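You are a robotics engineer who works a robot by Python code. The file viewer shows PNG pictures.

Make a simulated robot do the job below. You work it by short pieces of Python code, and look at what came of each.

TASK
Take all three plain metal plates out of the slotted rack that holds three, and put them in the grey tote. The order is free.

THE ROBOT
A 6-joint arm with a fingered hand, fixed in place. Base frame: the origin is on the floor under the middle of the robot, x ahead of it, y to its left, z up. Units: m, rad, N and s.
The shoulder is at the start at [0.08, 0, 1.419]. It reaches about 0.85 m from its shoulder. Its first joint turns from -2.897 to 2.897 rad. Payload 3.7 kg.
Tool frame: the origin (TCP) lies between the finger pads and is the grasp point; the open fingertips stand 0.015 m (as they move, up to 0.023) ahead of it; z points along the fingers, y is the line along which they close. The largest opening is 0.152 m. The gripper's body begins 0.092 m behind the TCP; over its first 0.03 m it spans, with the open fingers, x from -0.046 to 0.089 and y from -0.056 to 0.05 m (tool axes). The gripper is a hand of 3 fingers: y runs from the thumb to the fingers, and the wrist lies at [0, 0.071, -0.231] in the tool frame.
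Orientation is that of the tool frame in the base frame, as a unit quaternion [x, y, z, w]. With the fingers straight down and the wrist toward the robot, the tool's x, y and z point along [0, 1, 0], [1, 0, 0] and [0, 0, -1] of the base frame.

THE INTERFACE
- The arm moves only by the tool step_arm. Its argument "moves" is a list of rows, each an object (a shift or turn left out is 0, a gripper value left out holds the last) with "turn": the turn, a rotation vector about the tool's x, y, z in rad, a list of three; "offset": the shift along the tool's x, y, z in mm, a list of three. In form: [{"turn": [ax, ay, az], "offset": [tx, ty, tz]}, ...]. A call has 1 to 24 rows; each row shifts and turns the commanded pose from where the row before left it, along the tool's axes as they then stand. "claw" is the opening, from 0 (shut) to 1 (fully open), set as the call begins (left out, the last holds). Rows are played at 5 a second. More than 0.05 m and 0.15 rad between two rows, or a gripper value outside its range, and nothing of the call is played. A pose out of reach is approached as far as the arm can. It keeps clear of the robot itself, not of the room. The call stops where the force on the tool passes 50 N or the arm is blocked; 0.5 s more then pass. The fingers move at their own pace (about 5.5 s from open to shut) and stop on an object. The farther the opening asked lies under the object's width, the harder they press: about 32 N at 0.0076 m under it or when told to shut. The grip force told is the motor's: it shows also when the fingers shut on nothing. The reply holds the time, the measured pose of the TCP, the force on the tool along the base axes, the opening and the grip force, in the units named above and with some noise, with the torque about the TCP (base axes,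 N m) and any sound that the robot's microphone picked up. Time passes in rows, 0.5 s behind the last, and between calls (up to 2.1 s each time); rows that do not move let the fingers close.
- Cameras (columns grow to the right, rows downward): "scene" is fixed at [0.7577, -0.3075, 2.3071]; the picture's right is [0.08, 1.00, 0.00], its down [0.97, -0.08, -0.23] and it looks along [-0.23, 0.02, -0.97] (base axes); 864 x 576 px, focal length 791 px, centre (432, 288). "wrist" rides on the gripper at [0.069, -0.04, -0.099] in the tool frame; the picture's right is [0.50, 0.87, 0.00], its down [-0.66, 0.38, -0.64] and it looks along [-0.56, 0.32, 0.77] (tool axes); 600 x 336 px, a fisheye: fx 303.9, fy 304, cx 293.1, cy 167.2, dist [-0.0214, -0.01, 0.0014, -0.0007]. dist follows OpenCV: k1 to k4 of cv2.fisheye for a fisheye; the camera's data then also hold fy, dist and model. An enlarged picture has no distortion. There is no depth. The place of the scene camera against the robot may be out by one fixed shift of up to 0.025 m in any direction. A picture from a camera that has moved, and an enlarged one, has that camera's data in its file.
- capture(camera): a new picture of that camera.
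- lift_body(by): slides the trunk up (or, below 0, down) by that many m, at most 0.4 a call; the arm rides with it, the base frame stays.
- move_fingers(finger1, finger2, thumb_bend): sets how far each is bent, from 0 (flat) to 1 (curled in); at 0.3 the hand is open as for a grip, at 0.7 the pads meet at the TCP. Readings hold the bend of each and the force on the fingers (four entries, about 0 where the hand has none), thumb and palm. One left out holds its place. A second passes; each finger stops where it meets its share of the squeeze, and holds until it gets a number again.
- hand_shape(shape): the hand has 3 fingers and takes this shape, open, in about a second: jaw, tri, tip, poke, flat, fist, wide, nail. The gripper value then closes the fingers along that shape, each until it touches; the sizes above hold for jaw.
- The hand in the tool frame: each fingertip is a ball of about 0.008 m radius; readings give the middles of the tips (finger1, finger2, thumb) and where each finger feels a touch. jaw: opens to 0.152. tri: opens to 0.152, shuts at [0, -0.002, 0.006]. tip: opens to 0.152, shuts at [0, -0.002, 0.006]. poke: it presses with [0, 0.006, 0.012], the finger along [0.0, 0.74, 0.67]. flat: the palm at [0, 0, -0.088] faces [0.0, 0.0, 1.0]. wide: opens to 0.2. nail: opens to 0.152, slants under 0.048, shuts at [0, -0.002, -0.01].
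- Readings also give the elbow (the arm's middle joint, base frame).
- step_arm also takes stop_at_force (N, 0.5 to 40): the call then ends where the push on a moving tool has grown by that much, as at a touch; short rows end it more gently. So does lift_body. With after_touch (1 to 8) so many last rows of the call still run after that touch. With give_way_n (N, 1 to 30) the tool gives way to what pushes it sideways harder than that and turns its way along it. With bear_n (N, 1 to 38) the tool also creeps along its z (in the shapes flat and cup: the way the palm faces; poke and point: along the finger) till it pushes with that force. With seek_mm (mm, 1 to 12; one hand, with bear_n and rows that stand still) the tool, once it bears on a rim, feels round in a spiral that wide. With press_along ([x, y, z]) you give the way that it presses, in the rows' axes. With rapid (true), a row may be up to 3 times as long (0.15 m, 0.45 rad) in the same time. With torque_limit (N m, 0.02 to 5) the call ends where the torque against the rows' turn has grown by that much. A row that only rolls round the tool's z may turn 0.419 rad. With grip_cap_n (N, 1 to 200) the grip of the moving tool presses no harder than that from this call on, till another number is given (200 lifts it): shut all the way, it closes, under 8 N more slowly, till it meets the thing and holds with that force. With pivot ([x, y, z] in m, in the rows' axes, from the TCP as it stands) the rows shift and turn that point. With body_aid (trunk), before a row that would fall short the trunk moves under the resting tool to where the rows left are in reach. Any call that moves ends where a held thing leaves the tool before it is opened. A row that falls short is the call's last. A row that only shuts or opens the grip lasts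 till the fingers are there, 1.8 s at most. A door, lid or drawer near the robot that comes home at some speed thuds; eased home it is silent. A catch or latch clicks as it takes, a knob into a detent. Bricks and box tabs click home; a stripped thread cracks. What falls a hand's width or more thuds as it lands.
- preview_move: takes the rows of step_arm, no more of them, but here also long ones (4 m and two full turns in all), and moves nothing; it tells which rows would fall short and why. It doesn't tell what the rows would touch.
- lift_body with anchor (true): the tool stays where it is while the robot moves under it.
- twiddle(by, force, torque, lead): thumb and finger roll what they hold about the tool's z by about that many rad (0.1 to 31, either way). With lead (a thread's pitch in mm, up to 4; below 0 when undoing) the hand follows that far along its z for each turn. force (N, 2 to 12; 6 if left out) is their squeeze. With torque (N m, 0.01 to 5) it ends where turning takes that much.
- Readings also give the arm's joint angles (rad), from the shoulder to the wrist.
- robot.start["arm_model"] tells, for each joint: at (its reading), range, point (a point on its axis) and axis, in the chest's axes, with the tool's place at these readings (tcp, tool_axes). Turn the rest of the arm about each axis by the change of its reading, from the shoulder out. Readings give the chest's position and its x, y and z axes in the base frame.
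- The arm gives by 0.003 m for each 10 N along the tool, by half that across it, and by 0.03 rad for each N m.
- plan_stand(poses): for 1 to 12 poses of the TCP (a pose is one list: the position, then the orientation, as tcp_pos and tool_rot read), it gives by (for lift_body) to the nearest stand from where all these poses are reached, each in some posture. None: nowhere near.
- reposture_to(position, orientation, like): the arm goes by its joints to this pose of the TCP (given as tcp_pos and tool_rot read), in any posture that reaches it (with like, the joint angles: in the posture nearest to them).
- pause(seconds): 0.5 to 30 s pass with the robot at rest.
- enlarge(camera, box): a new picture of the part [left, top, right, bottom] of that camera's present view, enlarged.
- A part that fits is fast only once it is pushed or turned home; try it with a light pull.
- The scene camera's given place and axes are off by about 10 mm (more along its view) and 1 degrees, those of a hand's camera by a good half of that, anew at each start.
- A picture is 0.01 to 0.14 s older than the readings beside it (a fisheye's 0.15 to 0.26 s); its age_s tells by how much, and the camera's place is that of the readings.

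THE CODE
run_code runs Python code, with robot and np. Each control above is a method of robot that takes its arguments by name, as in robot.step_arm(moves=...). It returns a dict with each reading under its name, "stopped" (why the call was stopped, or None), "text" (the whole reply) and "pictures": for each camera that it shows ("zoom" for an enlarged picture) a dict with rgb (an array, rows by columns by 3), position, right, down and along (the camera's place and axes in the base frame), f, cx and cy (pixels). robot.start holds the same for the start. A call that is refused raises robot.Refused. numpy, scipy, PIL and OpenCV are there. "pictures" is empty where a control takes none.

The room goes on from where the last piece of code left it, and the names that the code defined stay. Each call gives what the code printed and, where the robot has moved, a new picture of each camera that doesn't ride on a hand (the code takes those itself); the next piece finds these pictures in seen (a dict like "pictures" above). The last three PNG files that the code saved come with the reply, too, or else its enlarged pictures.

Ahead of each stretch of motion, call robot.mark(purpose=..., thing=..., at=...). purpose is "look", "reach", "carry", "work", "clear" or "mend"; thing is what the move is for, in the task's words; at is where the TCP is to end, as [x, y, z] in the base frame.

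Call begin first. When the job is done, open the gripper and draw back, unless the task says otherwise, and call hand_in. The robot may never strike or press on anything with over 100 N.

Request:
begin()

```text
The code runs in /workdir/runs/start0.
time: 0.0
tcp_pos: [0.1717, -0.5754, 1.2021]
tool_rot: [0.707, 0.707, 0.001, 0.0]
contact_force: [-0.5, -1.0, -0.1]
wrist_torque: [-0.02, 0.01, 0.01]
width: 0.1517
grasp_force: 0.1
shape: jaw
bend: [0.3, 0.3, 0.3]
finger forces: [0.0, 0.0, 0.1, 0.1, 0.1, 0.0]
fingertips: [[0.0726, 0.0421, 0.0059], [-0.0731, 0.0418, 0.0058], [0.0004, -0.0837, 0.0066]]
joint angles: [1.295, 1.346, 0.0, 0.569, -0.752, -2.011, -1.593]
elbow: [0.1701, -0.3281, 1.3778]
trunk travel left (down, up): [-0.78, 0.06]
chest position: [0.0003, 0.0002, 1.4199]
chest axes: [[1.0, -0.0004, 0.0], [0.0004, 1.0, 0.0002], [0.0, -0.0002, 1.0]]
at 0 s; pictures: scene
```

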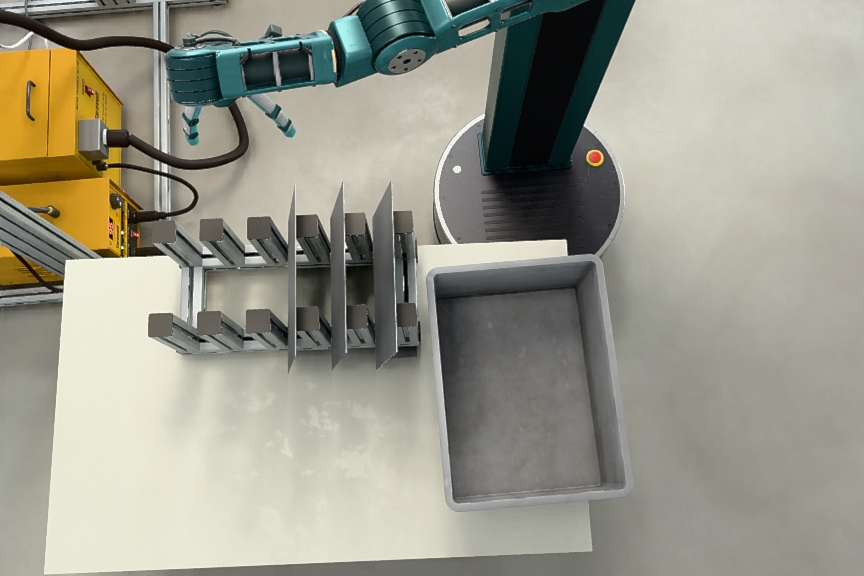

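```python
from PIL import Image
import json
s=robot.start
print({k:v for k,v in s.items() if k not in('pictures','text')})
p=s['pictures']['scene']; print({k:v for k,v in p.items() if k!='rgb'})
z=robot.enlarge(camera='scene',box=[240,160,480,400])
Image.fromarray(z['pictures']['zoom']['rgb']).save('z1.png')
print({k:v for k,v in z['pictures']['zoom'].items() if k!='rgb'}, z['pictures']['zoom']['rgb'].shape)
w=robot.capture(camera='wrist')
Image.fromarray(w['pictures']['wrist']['rgb']).save('w.png')
print({k:v for k,v in w['pictures']['wrist'].items() if k!='rgb'})
```

```text
{'stopped': None, 'time': 0.0, 'tcp_pos': [0.1717, -0.5754, 1.2021], 'tool_rot': [0.707, 0.707, 0.001, 0.0], 'contact_force': [-0.5, -1.0, -0.1], 'wrist_torque': [-0.02, 0.01, 0.01], 'width': 0.1517, 'grasp_force': 0.1, 'shape': 'jaw', 'bend': [0.3, 0.3, 0.3], 'finger forces': [0.0, 0.0, 0.1, 0.1, 0.1, 0.0], 'fingertips': [[0.0726, 0.0421, 0.0059], [-0.0731, 0.0418, 0.0058], [0.0004, -0.0837, 0.0066]], 'joint angles': [1.295, 1.346, 0.0, 0.569, -0.752, -2.011, -1.593], 'elbow': [0.1701, -0.3281, 1.3778], 'trunk travel left (down, up)': [-0.78, 0.06], 'chest position': [0.0003, 0.0002, 1.4199], 'chest axes': [[1.0, -0.0004, 0.0], [0.0004, 1.0, 0.0002], [0.0, -0.0002, 1.0]], 'arm_model': {'at': [1.29416, 1.346, 0.0, 0.56915, -0.75206, -2.0101, -1.59401], 'range': [[-2.86234, 2.86234], [-1.15192, 2.16421], [0.0, 0.0], [0.03491, 2.56563], [-2.86234, 2.86234], [-2.00713, 0.95993], [-3.00197, 3.00197]], 'point': [[0.08, 0.0003, 0.0983], [0.08, 0.0003, 0.0001], [0.1073, -0.0957, -0.0227], [0.173, -0.3273, -0.0418], [0.1978, -0.4145, -0.0465], [0.2435, -0.5756, 0.0136], [0.1985, -0.5755, -0.04]], 'axis': [[0.0, -0.0002, -1.0], [-0.962, -0.2731, 0.0001], [0.0, 0.0, 0.0], [-0.962, -0.2731, 0.0001], [0.2571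, -0.9055, 0.3377], [-0.7655, 0.0225, 0.643], [-0.6432, 0.0015, -0.7657]], 'slides': [False, False, False, False, False, False, False], 'tcp': [0.1727, -0.5753, -0.2169], 'tool_axes': [[0.0005, 1.0, 0.0015], [1.0, -0.0005, -0.0005], [-0.0005, 0.0015, -1.0]]}}
{'position': array([ 0.7577, -0.3075,  2.3071]), 'right': array([0.0797, 0.9968, 0.    ]), 'down': array([ 0.9707, -0.0776, -0.2273]), 'along': array([-0.2266,  0.0181, -0.9738]), 'f': 791.3, 'cx': 432.0, 'cy': 288.0, 'age_s': 0.055}
{'position': array([ 0.7577, -0.3075,  2.3071]), 'right': array([0.0797, 0.9968, 0.    ]), 'down': array([ 0.9707, -0.0776, -0.2273]), 'along': array([-0.2266,  0.0181, -0.9738]), 'f': 1899.1, 'cx': 604.8, 'cy': 307.2, 'age_s': 0.055} (576, 864, 3)
{'position': array([ 0.1332, -0.5068,  1.3021]), 'right': array([8.663e-01, 4.995e-01, 4.000e-04]), 'down': array([ 0.3831, -0.6649,  0.6413]), 'along': array([ 0.3206, -0.5554, -0.7673]), 'f': 303.9, 'cx': 293.1, 'cy': 167.2, 'fy': 304.0, 'dist': array([-0.0214, -0.01  ,  0.0014, -0.0007]), 'model': 'fisheye', 'age_s': 0.169}
at 0 s; pictures: z1.png, w.png
```

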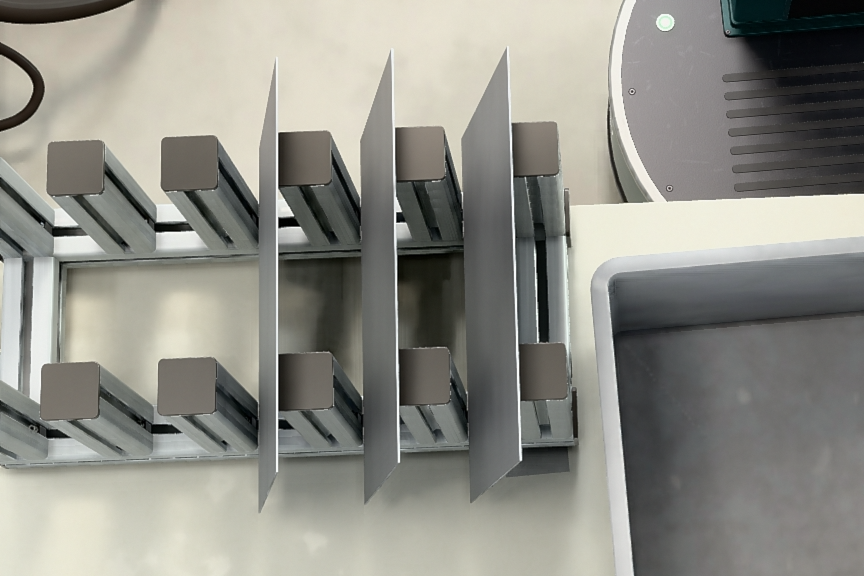

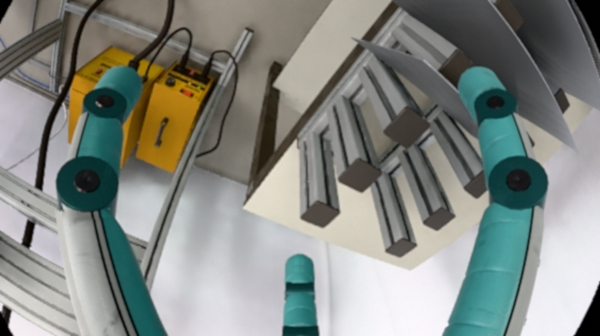

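```python
def enl(cam,box,name=None):
    z=robot.enlarge(camera=cam,box=box)['pictures']['zoom']
    if name: Image.fromarray(z['rgb']).save(name)
    return z
S0=robot.start['pictures']['scene']; W0=w['pictures']['wrist']; Z1=z['pictures']['zoom']
WZ1=enl('wrist',[280,0,600,280],'wz1.png')
print({k:v for k,v in WZ1.items() if k!='rgb'},WZ1['rgb'].shape)
Z2=enl('scene',[130,170,310,390],'z2.png')
Z3=enl('scene',[400,230,680,530],'z3.png')
for q in (Z2,Z3): print({k:v for k,v in q.items() if k!='rgb'})
```

```text
{'position': array([ 0.1332, -0.5068,  1.3021]), 'right': array([8.663e-01, 4.995e-01, 4.000e-04]), 'down': array([ 0.3831, -0.6649,  0.6413]), 'along': array([ 0.3206, -0.5554, -0.7673]), 'f': 139.9, 'cx': 299.8, 'cy': 299.8, 'age_s': 0.169} (600, 600, 3)
{'position': array([ 0.7577, -0.3075,  2.3071]), 'right': array([0.0797, 0.9968, 0.    ]), 'down': array([ 0.9707, -0.0776, -0.2273]), 'along': array([-0.2266,  0.0181, -0.9738]), 'f': 2071.7, 'cx': 987.1, 'cy': 308.9, 'age_s': 0.055}
{'position': array([ 0.7577, -0.3075,  2.3071]), 'right': array([0.0797, 0.9968, 0.    ]), 'down': array([ 0.9707, -0.0776, -0.2273]), 'along': array([-0.2266,  0.0181, -0.9738]), 'f': 1519.2, 'cx': 224.6, 'cy': 111.4, 'age_s': 0.055}
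at 0 s; pictures: wz1.png, z2.png, z3.png
```

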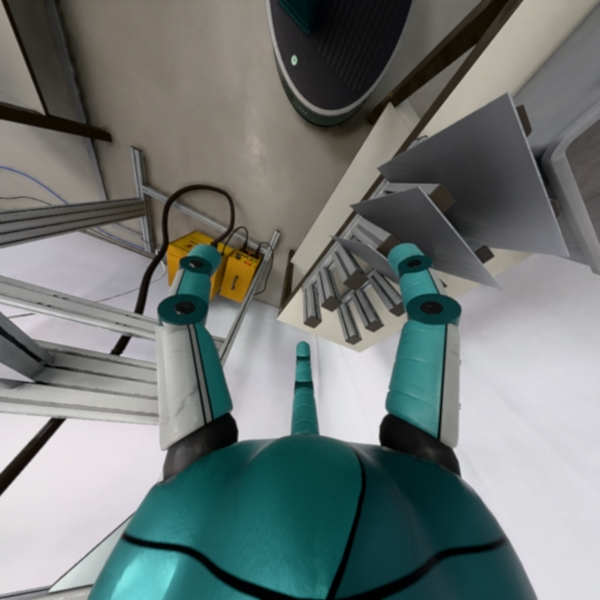

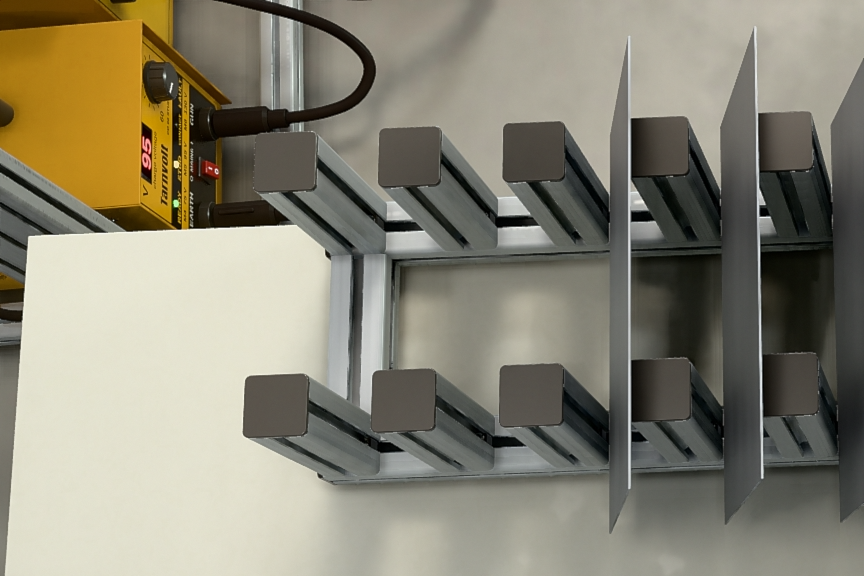

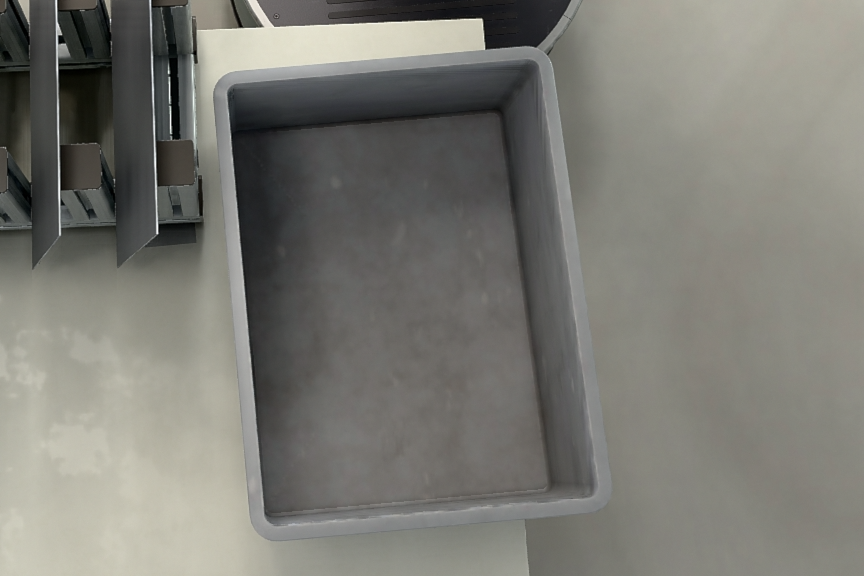

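```python
WZ2=enl('wrist',[440,0,600,160],'wz2.png')
WZ3=enl('wrist',[290,0,490,270],'wz3.png')
for q in (WZ2,WZ3): print({k:v for k,v in q.items() if k!='rgb'},q['rgb'].shape)
Image.fromarray(WZ1['rgb'][40:380,260:600]).resize((1020,1020),Image.LANCZOS).save('wz1c.png')
```

```text
{'position': array([ 0.1332, -0.5068,  1.3021]), 'right': array([8.663e-01, 4.995e-01, 4.000e-04]), 'down': array([ 0.3831, -0.6649,  0.6413]), 'along': array([ 0.3206, -0.5554, -0.7673]), 'f': 283.2, 'cx': -7.5, 'cy': 607.1, 'age_s': 0.169} (600, 600, 3)
{'position': array([ 0.1332, -0.5068,  1.3021]), 'right': array([8.663e-01, 4.995e-01, 4.000e-04]), 'down': array([ 0.3831, -0.6649,  0.6413]), 'along': array([ 0.3206, -0.5554, -0.7673]), 'f': 504.7, 'cx': 75.4, 'cy': 385.8, 'age_s': 0.169} (600, 600, 3)
at 0 s; pictures: wz2.png, wz3.png, wz1c.png
```

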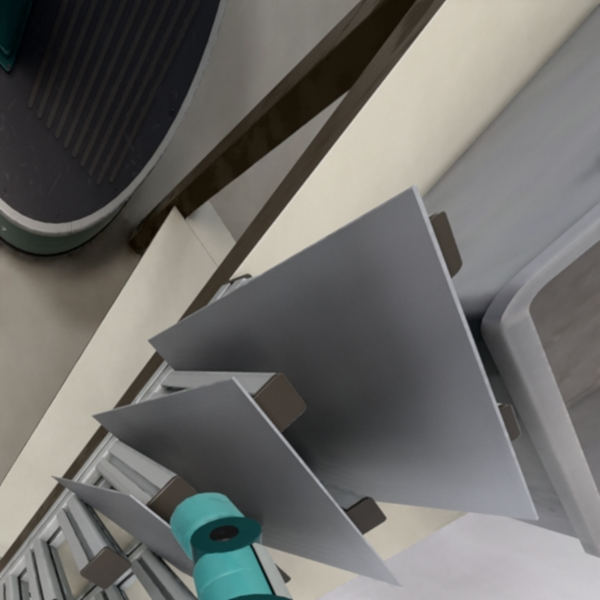

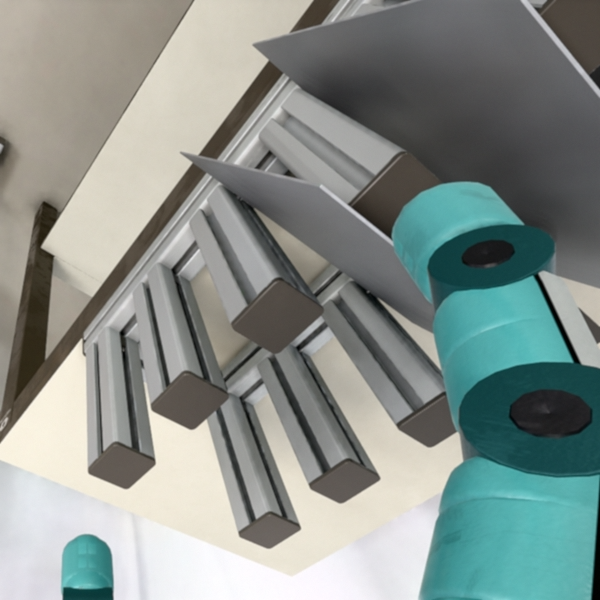

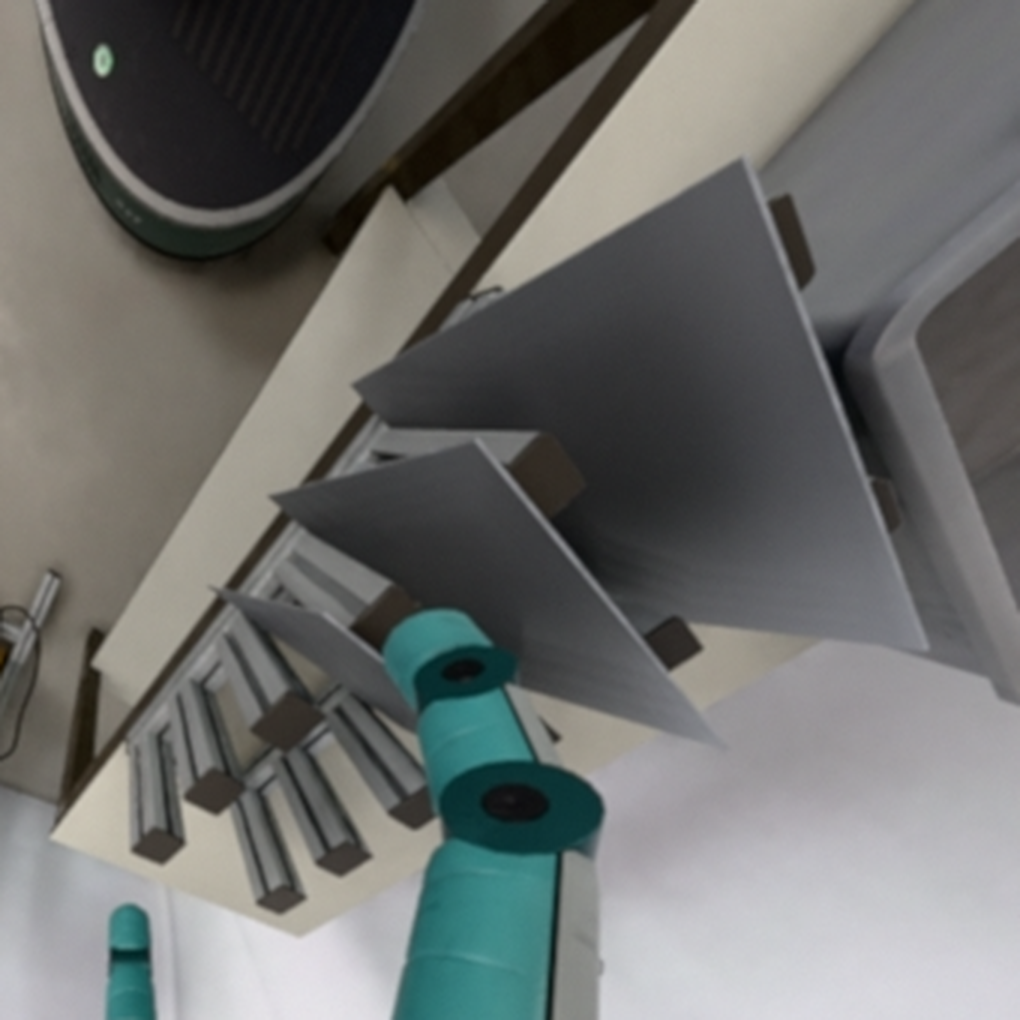

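```python
def ray(c,u,v):
    d=np.array(c['along'])+np.array(c['right'])*(u-c['cx'])/c['f']+np.array(c['down'])*(v-c['cy'])/c['f']
    return np.array(c['position']),d/np.linalg.norm(d)
def tri(*obs):
    A=np.zeros((3,3));b=np.zeros(3);R=[]
    for c,u,v in obs:
        o,d=ray(c,u,v);M=np.eye(3)-np.outer(d,d);A+=M;b+=M@o;R.append((o,M))
    P=np.linalg.solve(A,b)
    return P,[round(float(np.linalg.norm(M@(P-o))),4) for o,M in R]
def onz(c,u,v,z):
    o,d=ray(c,u,v);return o+d*(z-o[2])/d[2]
def proj(c,P):
    d=np.array(P)-c['position'];z=d@c['along'];return np.array([c['cx']+c['f']*(d@c['right'])/z,c['cy']+c['f']*(d@c['down'])/z])
np.set_printoptions(precision=4,suppress=True)
pts={
'A top near':[(Z1,507,47),(WZ2,414,186)],
'A top far':[(Z1,520,460),(WZ2,537,519)],
'A bot near':[(Z1,462,138),(WZ2,149,341)],
'B top near':[(Z1,392,49),(WZ2,234,378)],
'B top far':[(Z1,398,462),(WZ2,401,586)],
'B bot near':[(Z1,360,141),(WZ2,93,416)],
'C top near':[(Z1,276,58),(WZ3,321,186)],
'C bot near':[(Z1,259,150),(WZ3,181,153)],
'post1n':[(Z2,285,161),(WZ3,122,465)],
'post2n':[(Z2,409,156),(WZ3,190,400)],
'post3n':[(Z2,534,151),(WZ3,277,316)],
'post1f':[(Z2,276,405),(WZ3,270,530)],
'post2f':[(Z2,404,400),(WZ3,345,481)],
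'table far right':[(S0,44,573),(WZ3,293,575)],
'table near right':[(S0,66,260),(WZ1,277,319)],
}
for k,o in pts.items(): print(k,*tri(*o))
```

```text
A top near [ 0.2783 -0.3393  1.0605] [0.0024, 0.0024]
A top far [ 0.5711 -0.3553  1.0744] [0.0076, 0.0076]
A bot near [ 0.2744 -0.3887  0.855 ] [0.0058, 0.0058]
B top near [ 0.2734 -0.4233  1.0579] [0.0063, 0.0063]
B top far [ 0.5649 -0.4372  1.0725] [0.0094, 0.0094]
B bot near [ 0.2693 -0.4729  0.8537] [0.0078, 0.0078]
C top near [ 0.2721 -0.5084  1.059 ] [0.0101, 0.0101]
C bot near [ 0.2689 -0.5568  0.8553] [0.0105, 0.0105]
post1n [ 0.3205 -0.7375  1.0344] [0.0135, 0.0135]
post2n [ 0.3251 -0.6593  1.0311] [0.0129, 0.0129]
post3n [ 0.3299 -0.5793  1.0267] [0.0119, 0.0119]
post1f [ 0.4819 -0.7442  1.0344] [0.0133, 0.0133]
post2f [ 0.4869 -0.6646  1.0334] [0.0128, 0.0128]
table far right [ 0.8709 -1.0134  0.8367] [0.0111, 0.0111]
table near right [ 0.2962 -0.9865  0.8411] [0.0125, 0.0125]
at 0 s; pictures: none, as the robot has not moved
```

```python
from scipy.spatial.transform import Rotation as Rot
from PIL import ImageDraw
Z4=enl('scene',[160,50,320,160])
Z5=enl('scene',[410,90,650,280])
Rt=Rot.from_quat(s['tool_rot']).as_matrix(); T=np.array(s['tcp_pos'])
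im=Image.fromarray(Z4['rgb']);d=ImageDraw.Draw(im)
for t in s['fingertips']:
    P=T+Rt@np.array(t);u,v=proj(Z4,P);print(P,u,v, proj(WZ1,P));d.ellipse([u-3,v-3,u+3,v+3],outline='red')
im.save('z4.png')
im=Image.fromarray(Z5['rgb']);d=ImageDraw.Draw(im)
for zz in (0,.1,.2,.3,.4):
    u,v=proj(Z5,[0,0,zz]);print(zz,u,v);d.ellipse([u-3,v-3,u+3,v+3],outline='red')
im.save('z5.png')
im=Image.fromarray(WZ1['rgb']).resize((1200,1200),Image.LANCZOS);d=ImageDraw.Draw(im)
for t in s['fingertips']:
    P=T+Rt@np.array(t);u,v=proj(WZ1,P)*2;d.ellipse([u-3,v-3,u+3,v+3],outline='red')
im.crop((300,400,1000,900)).save('w1.png')
```

```text
[ 0.2138 -0.5028  1.1964] 616.495659386479 348.43073547217443 [395.6814 246.9199]
[ 0.2135 -0.6485  1.1963] 112.7892840145937 384.7367731635944 [298.8608 342.8265]
[ 0.088  -0.575   1.1954] 358.9747113982271 -22.89665323327563 [202.4497 246.0954]
0 378.4771472340062 367.77687127502065
0.1 388.67237197186694 334.6083003310652
0.2 399.7583478556927 298.54180969058405
0.3 411.8571440976251 259.1802662420376
0.4 425.1142021703705 216.05049887545152
at 0 s; pictures: z4.png, z5.png, w1.png
```

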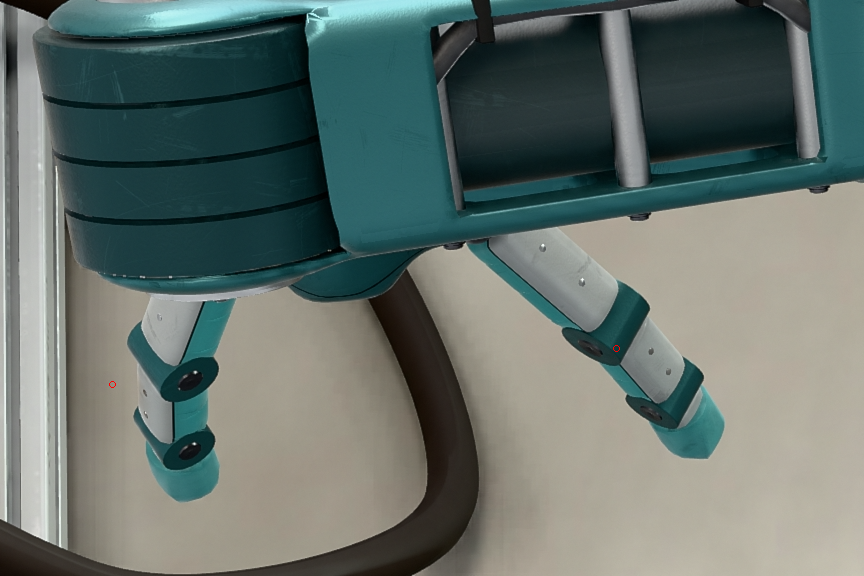

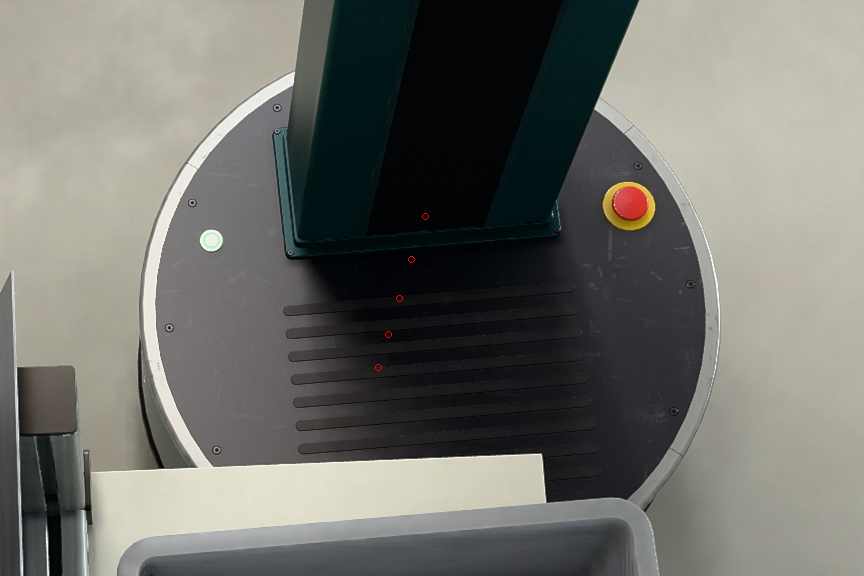

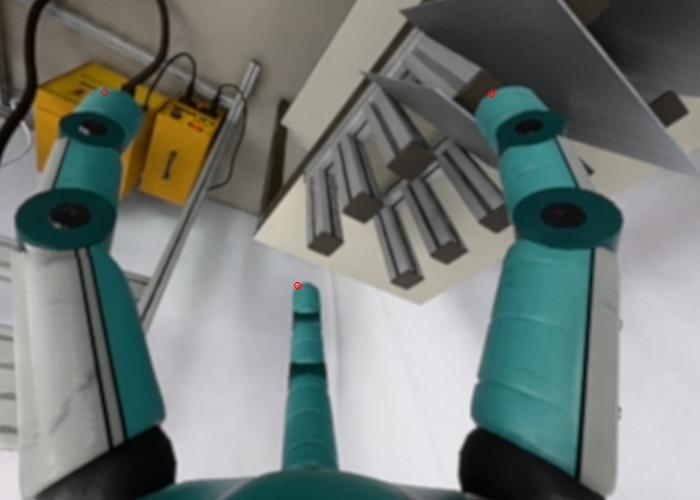

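```python
am=s['arm_model']
def fk(q,chest=np.array([0,0,1.42])):
    R=np.eye(3);p=np.zeros(3);pts_=[]
    for i in range(7):
        a=np.array(am['axis'][i]);c=np.array(am['point'][i])
        pts_.append(R@c+p+chest)
        if np.linalg.norm(a)<.5: continue
        Ri=Rot.from_rotvec(a/np.linalg.norm(a)*(q[i]-am['at'][i])).as_matrix()
        p=p+R@(c-Ri@c);R=R@Ri
    return R@np.array(am['tcp'])+p+chest, R@np.array(am['tool_axes']).T, pts_
from scipy.optimize import least_squares
idx=[0,1,3,4,5,6]
lo=np.array([am['range'][i][0] for i in idx]);hi=np.array([am['range'][i][1] for i in idx])
def ik(P,R,q0,cz=1.42):
    def f(x):
        q=np.zeros(7);q[idx]=x;p,r,_=fk(q,np.array([0,0,cz]))
        return np.r_[p-P,0.3*Rot.from_matrix(r@R.T).as_rotvec()]
    r=least_squares(f,np.clip(np.array(q0)[idx],lo+1e-4,hi-1e-4),bounds=(lo,hi))
    q=np.zeros(7);q[idx]=r.x;return q,np.linalg.norm(r.fun)
def ori(tilt_deg,yaw_deg=0):
    # tool y along base +y, z down; tilt>0: hand's back leans to +y
    R0=np.array([[-1,0,0],[0,1,0],[0,0,-1.]]).T
    return Rot.from_euler('z',yaw_deg,degrees=True).as_matrix()@Rot.from_euler('x',-tilt_deg,degrees=True).as_matrix()@R0
q=np.array(s['joint angles'])
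print(ori(13))
for P,t in [([.43,-.32,1.14],13),([.43,-.34,1.05],13),([.43,-.36,1.27],0),([.43,-.51,1.05],13),([.43,-.53,1.27],0),([.55,-.24,1.25],0),([.55,-.24,1.02],10),([.55,-.15,.97],35),([.55,-.07,.86],0)]:
    q,e=ik(np.array(P),ori(t),q);print(P,t,q,round(e,4),fk(q)[2][3],fk(q)[2][5])
WZ4=enl('wrist',[340,0,460,120],'wz4.png')
WZ5=enl('wrist',[230,150,470,280],'wz5.png')
WZ6=enl('wrist',[520,0,600,170],'wz6.png')
```

```text
[[-1.      0.      0.    ]
 [ 0.      0.9744 -0.225 ]
 [ 0.     -0.225  -0.9744]]
[0.43, -0.32, 1.14] 13 [ 0.5182  0.5969  0.      1.917  -0.8    -1.8286 -2.5859] 0.0 [ 0.2718 -0.1091  1.1575] [ 0.4299 -0.1993  1.3487]
[0.43, -0.34, 1.05] 13 [ 0.5603  0.4595  0.      1.7549 -0.7431 -1.5925 -2.3969] 0.0 [ 0.2348 -0.0969  1.1297] [ 0.4299 -0.2193  1.2587]
[0.43, -0.36, 1.27] 0 [ 0.6829  1.0374  0.      1.5803 -0.6175 -2.0071 -2.7148] 0.0311 [ 0.3218 -0.1964  1.2767] [ 0.4469 -0.2982  1.4858]
[0.43, -0.51, 1.05] 13 [ 0.8389  0.783   0.      1.1338 -0.6074 -1.2082 -2.4043] 0.0 [ 0.2575 -0.1973  1.2029] [ 0.4299 -0.3893  1.2587]
[0.43, -0.53, 1.27] 0 [ 0.9201  1.3609  0.      0.8033 -0.3999 -1.5752 -2.6156] 0.0 [ 0.2866 -0.2711  1.3833] [ 0.4299 -0.4593  1.5005]
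[0.55, -0.24, 1.25] 0 [ 0.3449  1.0912  0.      1.3523 -0.7561 -2.0071 -2.4197] 0.0217 [ 0.3802 -0.1076  1.2937] [ 0.5637 -0.1735  1.4716]
[0.55, -0.24, 1.02] 10 [ 0.2711  0.642   0.      1.3187 -0.8317 -1.6255 -2.0388] 0.0 [ 0.3039 -0.062   1.1677] [ 0.5499 -0.1304  1.2348]
[0.55, -0.15, 0.97] 35 [-0.0847  0.554   0.      1.0361 -1.3095 -1.6577 -1.5677] 0.0 [0.2886 0.0179 1.1482] [0.5499 0.0401 1.1183]
[0.55, -0.07, 0.86] 0 [-0.001   0.5675  0.      0.9049 -0.7003 -1.4961 -1.5068] 0.0 [0.293  0.0004 1.1511] [0.5499 0.0007 1.0905]
at 0 s; pictures: wz4.png, wz5.png, wz6.png
```

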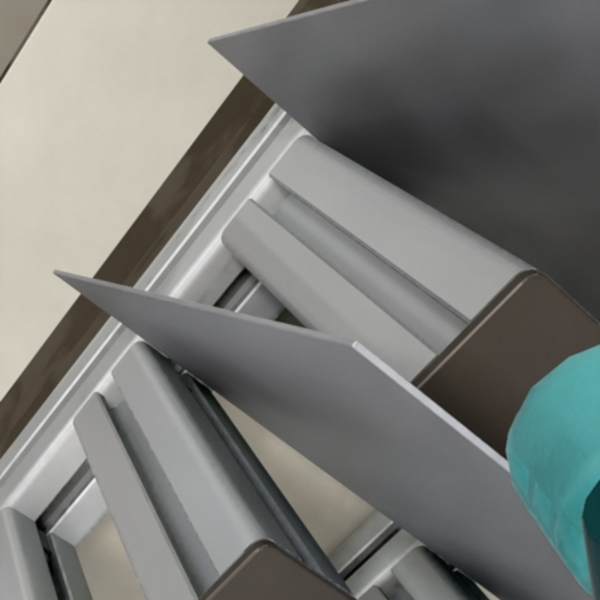

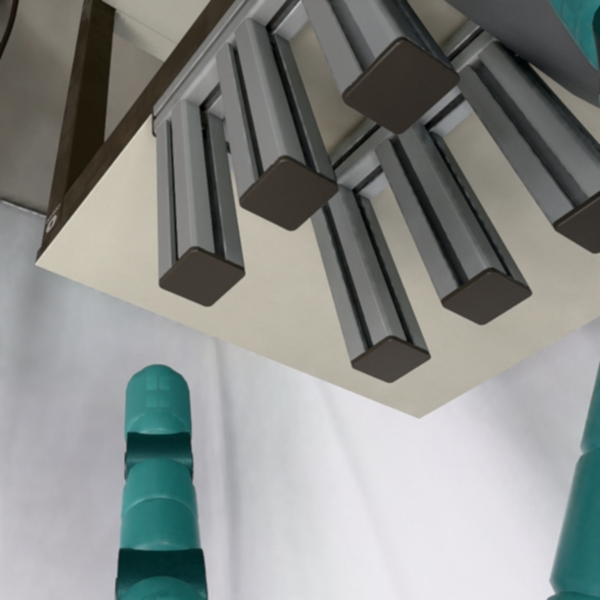

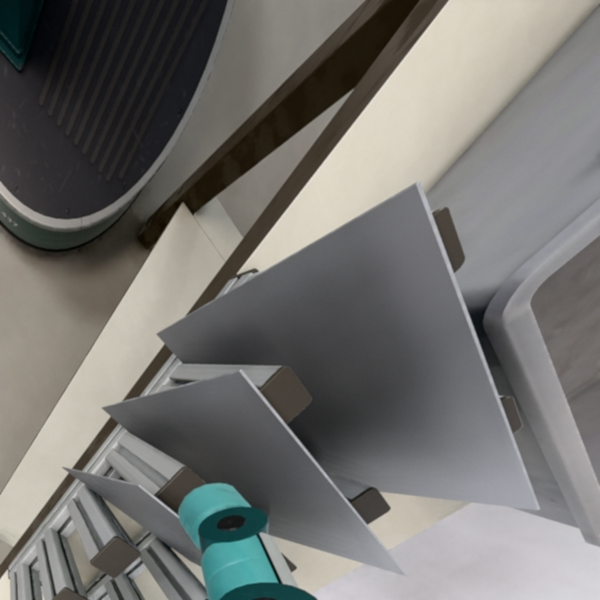

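```python
# bundle adjustment
def tag(c,r): c['T']=np.array(r['tcp_pos']);c['R']=Rot.from_quat(r['tool_rot']).as_matrix();return c
for c in (WZ1,WZ2,WZ3,WZ4,WZ5,WZ6): tag(c,s)
def corr(c,x):
    c2=dict(c)
    if 'T' in c:
        dR=Rot.from_rotvec(c['R']@x[9:12]).as_matrix();dp=c['R']@x[6:9]
    else:
        dR=Rot.from_rotvec(x[3:6]).as_matrix();dp=x[0:3]
    c2['position']=c['position']+dp
    for k in('right','down','along'):c2[k]=dR@c[k]
    return c2
OBS={
'Atn':[(Z1,507,47),(WZ2,414,186)],
'Atf':[(Z1,520,460),(WZ2,537,519)],
'Abn':[(Z1,462,138),(WZ2,149,341)],
'Abf':[(Z1,471,503)],
'Btn':[(Z1,392,49),(WZ2,234,378)],
'Btf':[(Z1,398,462),(WZ2,401,586)],
'Bbn':[(Z1,360,141),(WZ2,93,416),(WZ4,208,41)],
'Bbf':[(Z1,365,505)],
'Ctn':[(Z1,276,58),(WZ4,354,343)],
'Ctf':[(Z1,277,471)],
'Cbn':[(Z1,259,150),(WZ4,54,271)],
'Cbf':[(Z1,259,513)],
'p1n':[(Z2,285,161),(WZ5,202,276)],
'p2n':[(Z2,409,156),(WZ5,288,194)],
'p3n':[(Z2,534,151),(WZ5,400,87)],
'p1f':[(Z2,276,405),(WZ5,391,360)],
'p2f':[(Z2,404,400),(WZ5,486,297)],
'tfr':[(S0,44.5,573.5),(WZ5,419,418)],
'tnr':[(Z2,28,236),(WZ5,36,263)],
'tnl':[(Z3,483,19)],
'tfl':[(S0,592.5,551)],
}
KNOWN=[(Z4,692,432,T+Rt@np.array(s['fingertips'][0]),.002),(Z4,185,472,T+Rt@np.array(s['fingertips'][1]),.002),(WZ5,157,395,T+Rt@np.array(s['fingertips'][1]),.002)]
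def structure(P):
    r=[]
    for g in (['Atn','Atf','Btn','Btf','Ctn','Ctf'],['Abn','Abf','Bbn','Bbf','Cbn','Cbf'],[k for k in P if k[0]=='p'],['tfr','tnr','tnl','tfl'],[k for k in P if k[:3]=='rim'],[k for k in P if k[:3]=='flo']):
        if not g: continue
        zz=np.array([P[k][2] for k in g]);r+=list((zz-zz.mean())/.0007)
    for a in 'ABC':
        r+=list((P[a+'tf']-P[a+'tn']-P[a+'bf']+P[a+'bn'])/.0007)
        r.append((P[a+'tf']-P[a+'tn'])@(P[a+'tn']-P[a+'bn'])/.3/.0007)
    return r
def BA(verbose=True):
    global X,PT
    names=list(OBS)
    x0=np.zeros(12)
    P0=[]
    for k in names:
        o=OBS[k]
        P0.append(tri(*o)[0] if len({id(c['position']) if 0 else tuple(c['position']) for c,_,_ in o})>1 else onz(*o[0],1.06 if k[1]=='t' else .85))
    def f(x):
        P={k:x[12+3*i:15+3*i] for i,k in enumerate(names)}
        r=list(x[0:3]/.018)+list(x[3:6]/.012)+list(x[6:9]/.004)+list(x[9:12]/.007)
        cc={}
        def g(c):
            if id(c) not in cc: cc[id(c)]=corr(c,x)
            return cc[id(c)]
        for k in names:
            for c,u,v in OBS[k]:
                o,d=ray(g(c),u,v);e=P[k]-o;r+=list((e-d*(e@d))/.001)
        for c,u,v,Q,sg in KNOWN:
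            o,d=ray(g(c),u,v);e=Q-o;r+=list((e-d*(e@d))/sg)
        return np.array(r+structure(P))
    res=least_squares(f,np.r_[x0,np.ravel(P0)],loss='soft_l1')
    X=res.x[:12];PT={k:res.x[12+3*i:15+3*i] for i,k in enumerate(names)}
    sd=np.sqrt(np.diag(np.linalg.pinv(res.jac.T@res.jac)))
    print('cost',res.cost,'X',X)
    if verbose:
        for i,k in enumerate(names):
            errs=[]
            for c,u,v in OBS[k]:
                o,d=ray(corr(c,X),u,v);e=PT[k]-o;errs.append(round(1000*float(np.linalg.norm(e-d*(e@d))),1))
            print(k,PT[k],sd[12+3*i:15+3*i],errs)
BA()
for a in 'ABC':
    e=PT[a+'tf']-PT[a+'tn'];h=PT[a+'tn']-PT[a+'bn']
    print(a,np.linalg.norm(e),np.linalg.norm(h),'yaw',np.degrees(np.arctan2(e[1],e[0])),'lean',np.degrees(np.arccos(h[2]/np.linalg.norm(h))),(PT[a+'tf']+PT[a+'tn'])/2)
```

```text
cost 6.752677874423419 X [-0.0202 -0.0189 -0.003  -0.0019  0.0062 -0.0013  0.0028 -0.0072  0.0025
  0.0042 -0.0061 -0.0002]
Atn [ 0.2565 -0.3572  1.0808] [0.0022 0.0031 0.0034] [0.4, 0.5]
Atf [ 0.5424 -0.3686  1.0808] [0.0044 0.0035 0.0034] [0.3, 0.3]
Abn [ 0.2548 -0.4029  0.8882] [0.0021 0.0031 0.0056] [1.0, 1.0]
Abf [ 0.5407 -0.4144  0.8881] [0.0044 0.0036 0.0056] [0.1]
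Btn [ 0.2517 -0.4363  1.0807] [0.0019 0.0023 0.0034] [0.2, 0.4]
Btf [ 0.5371 -0.4478  1.0805] [0.0043 0.0029 0.0034] [0.2, 0.7]
Bbn [ 0.2499 -0.4825  0.8881] [0.0019 0.0025 0.0055] [0.3, 0.9, 0.9]
Bbf [ 0.5354 -0.4938  0.888 ] [0.0043 0.0031 0.0056] [0.5]
Ctn [ 0.2514 -0.5158  1.0806] [0.0017 0.0018 0.0034] [0.3, 0.2]
Ctf [ 0.5367 -0.5266  1.0807] [0.0042 0.0026 0.0034] [0.2]
Cbn [ 0.2498 -0.562   0.8879] [0.0018 0.0025 0.0056] [0.7, 0.8]
Cbf [ 0.5352 -0.5728  0.888 ] [0.0042 0.0031 0.0056] [0.2]
p1n [ 0.3027 -0.7429  1.0429] [0.0021 0.0029 0.0036] [0.3, 0.3]
p2n [ 0.3058 -0.6643  1.043 ] [0.002  0.0022 0.0035] [0.0, 0.0]
p3n [ 0.309  -0.5849  1.043 ] [0.002  0.0019 0.0035] [0.2, 0.2]
p1f [ 0.461  -0.7491  1.0431] [0.0035 0.0032 0.0036] [0.1, 0.2]
p2f [ 0.4641 -0.6701  1.0429] [0.0035 0.0026 0.0035] [0.2, 0.2]
tfr [ 0.8444 -1.0167  0.8472] [0.0085 0.0071 0.0064] [0.1, 0.1]
tnr [ 0.2774 -0.9949  0.8472] [0.003  0.0062 0.0064] [0.3, 0.3]
tnl [ 0.3153 -0.0363  0.8472] [0.0043 0.0074 0.0064] [0.0]
tfl [ 0.8844 -0.0597  0.8472] [0.0089 0.0082 0.0064] [0.0]
A 0.2860349514367971 0.19795051196295513 yaw -2.2925395800041417 lean 13.371449969604749 [ 0.3994 -0.3629  1.0808]
B 0.2855776536711665 0.19803046491009216 yaw -2.3050683819107767 lean 13.486141568218631 [ 0.3944 -0.4421  1.0806]
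C 0.285487289367276 0.1981669672324224 yaw -2.1703106195363646 lean 13.503267083162918 [ 0.394  -0.5212  1.0806]
at 0 s; pictures: none, as the robot has not moved
```

```python
c3=corr(Z3,X)
print('floor');F=[onz(c3,u,v,.85) for u,v in [(233,133),(500,110),(549,489),(264,514)]]
for a in F:print(a)
for H in (.12,.15,.17):
    print('rim',H)
    for u,v in [(229,86),(538,59),(595,497),(266,526),(213,72),(550,45),(613,510),(252,542)]:print(onz(c3,u,v,.847+H))
Z6=enl('scene',[415,245,625,325],'z6.png');Z7=enl('scene',[430,455,640,525],'z7.png')
def ori(tilt,yaw=0,pitch=0):
    R0=np.array([[-1,0,0],[0,1,0],[0,0,-1.]]).T
    return Rot.from_euler('z',yaw,degrees=True).as_matrix()@Rot.from_euler('x',-tilt,degrees=True).as_matrix()@Rot.from_euler('y',-pitch,degrees=True).as_matrix()@R0
q=np.array([.6,1,0,1.5,-.6,-1.9,-2.6])
for cz in (1.42,1.48):
  for P in ([.4,-.385,1.25],[.4,-.465,1.25],[.5,-.25,1.25],[.55,-.2,1.2]):
    for t in (0,-10,10):
        qq,e=ik(np.array(P),ori(t,-2),q,cz);print(cz,P,t,qq,round(e,4))
```

```text
floor
[ 0.412  -0.2952  0.85  ]
[ 0.4103 -0.0315  0.85  ]
[ 0.7735 -0.0307  0.85  ]
[ 0.7745 -0.2964  0.85  ]
rim 0.12
[ 0.3943 -0.2978  0.967 ]
[ 0.392  -0.0148  0.967 ]
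[ 0.7804 -0.0163  0.967 ]
[ 0.7815 -0.298   0.967 ]
[ 0.38   -0.3112  0.967 ]
[ 0.3797 -0.0021  0.967 ]
[ 0.7923 -0.0025  0.967 ]
[ 0.7935 -0.3109  0.967 ]
rim 0.15
[ 0.402  -0.2984  0.997 ]
[ 0.3997 -0.0218  0.997 ]
[ 0.7794 -0.0232  0.997 ]
[ 0.7805 -0.2986  0.997 ]
[ 0.388  -0.3115  0.997 ]
[ 0.3877 -0.0094  0.997 ]
[ 0.791  -0.0098  0.997 ]
[ 0.7923 -0.3113  0.997 ]
rim 0.17
[ 0.4071 -0.2988  1.017 ]
[ 0.4049 -0.0264  1.017 ]
[ 0.7788 -0.0279  1.017 ]
[ 0.7798 -0.299   1.017 ]
[ 0.3934 -0.3118  1.017 ]
[ 0.3931 -0.0143  1.017 ]
[ 0.7902 -0.0146  1.017 ]
[ 0.7914 -0.3115  1.017 ]
1.42 [0.4, -0.385, 1.25] 0 [ 0.7673  0.9794  0.      1.6422 -0.5793 -2.0071 -2.732 ] 0.023
1.42 [0.4, -0.385, 1.25] -10 [ 0.8353  1.0919  0.      1.3639 -0.4121 -2.0071 -2.6551] 0.0402
1.42 [0.4, -0.385, 1.25] 10 [ 0.7054  0.9079  0.      1.8315 -0.7161 -1.9881 -2.7996] 0.0
1.42 [0.4, -0.465, 1.25] 0 [ 0.8858  1.1005  0.      1.3738 -0.4607 -1.8783 -2.6993] 0.0
1.42 [0.4, -0.465, 1.25] -10 [ 0.9359  1.2015  0.      1.1521 -0.3353 -1.9102 -2.6561] 0.0
1.42 [0.4, -0.465, 1.25] 10 [ 0.8324  1.004   0.      1.5499 -0.5822 -1.804  -2.7323] 0.0
1.42 [0.5, -0.25, 1.25] 0 [ 0.3918  0.9889  0.      1.5392 -0.8021 -2.0071 -2.5155] 0.0498
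1.42 [0.5, -0.25, 1.25] -10 [ 0.4856  1.1358  0.      1.2127 -0.557  -2.0071 -2.4022] 0.0688
1.42 [0.5, -0.25, 1.25] 10 [ 0.3138  0.9259  0.      1.7073 -0.9898 -2.0071 -2.6006] 0.0176
1.42 [0.55, -0.2, 1.2] 0 [ 0.2679  0.9524  0.      1.4362 -0.7931 -2.0071 -2.3182] 0.0255
1.42 [0.55, -0.2, 1.2] -10 [ 0.3521  1.0437  0.      1.237  -0.5722 -2.0071 -2.2428] 0.0412
1.42 [0.55, -0.2, 1.2] 10 [ 0.1892  0.899   0.      1.5534 -0.9873 -2.0058 -2.3763] 0.0
1.48 [0.4, -0.385, 1.25] 0 [ 0.7732  0.8459  0.      1.7204 -0.5474 -1.9905 -2.6854] 0.0
1.48 [0.4, -0.385, 1.25] -10 [ 0.8365  0.9271  0.      1.519  -0.3998 -2.0071 -2.6325] 0.0148
1.48 [0.4, -0.385, 1.25] 10 [ 0.7054  0.7636  0.      1.8412 -0.6829 -1.8851 -2.7068] 0.0
1.48 [0.4, -0.465, 1.25] 0 [ 0.8858  0.9742  0.      1.3959 -0.4485 -1.7848 -2.652 ] 0.0
1.48 [0.4, -0.465, 1.25] -10 [ 0.9359  1.0778  0.      1.1844 -0.3263 -1.8238 -2.625 ] 0.0
1.48 [0.4, -0.465, 1.25] 10 [ 0.8324  0.8755  0.      1.5599 -0.5703 -1.7047 -2.6667] 0.0
1.48 [0.5, -0.25, 1.25] 0 [ 0.3996  0.852   0.      1.6246 -0.7561 -2.0071 -2.4531] 0.0251
1.48 [0.5, -0.25, 1.25] -10 [ 0.4852  0.9344  0.      1.4279 -0.5457 -2.0071 -2.3807] 0.0451
1.48 [0.5, -0.25, 1.25] 10 [ 0.3206  0.8037  0.      1.7388 -0.9364 -1.9924 -2.5069] 0.0
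1.48 [0.55, -0.2, 1.2] 0 [ 0.2678  0.8315  0.      1.4976 -0.7598 -2.0034 -2.2501] 0.0
1.48 [0.55, -0.2, 1.2] -10 [ 0.3499  0.8854  0.      1.3801 -0.5587 -2.0071 -2.206 ] 0.0144
1.48 [0.55, -0.2, 1.2] 10 [ 0.1891  0.7851  0.      1.5292 -0.9399 -1.9268 -2.2533] 0.0
at 0 s; pictures: z6.png, z7.png
```

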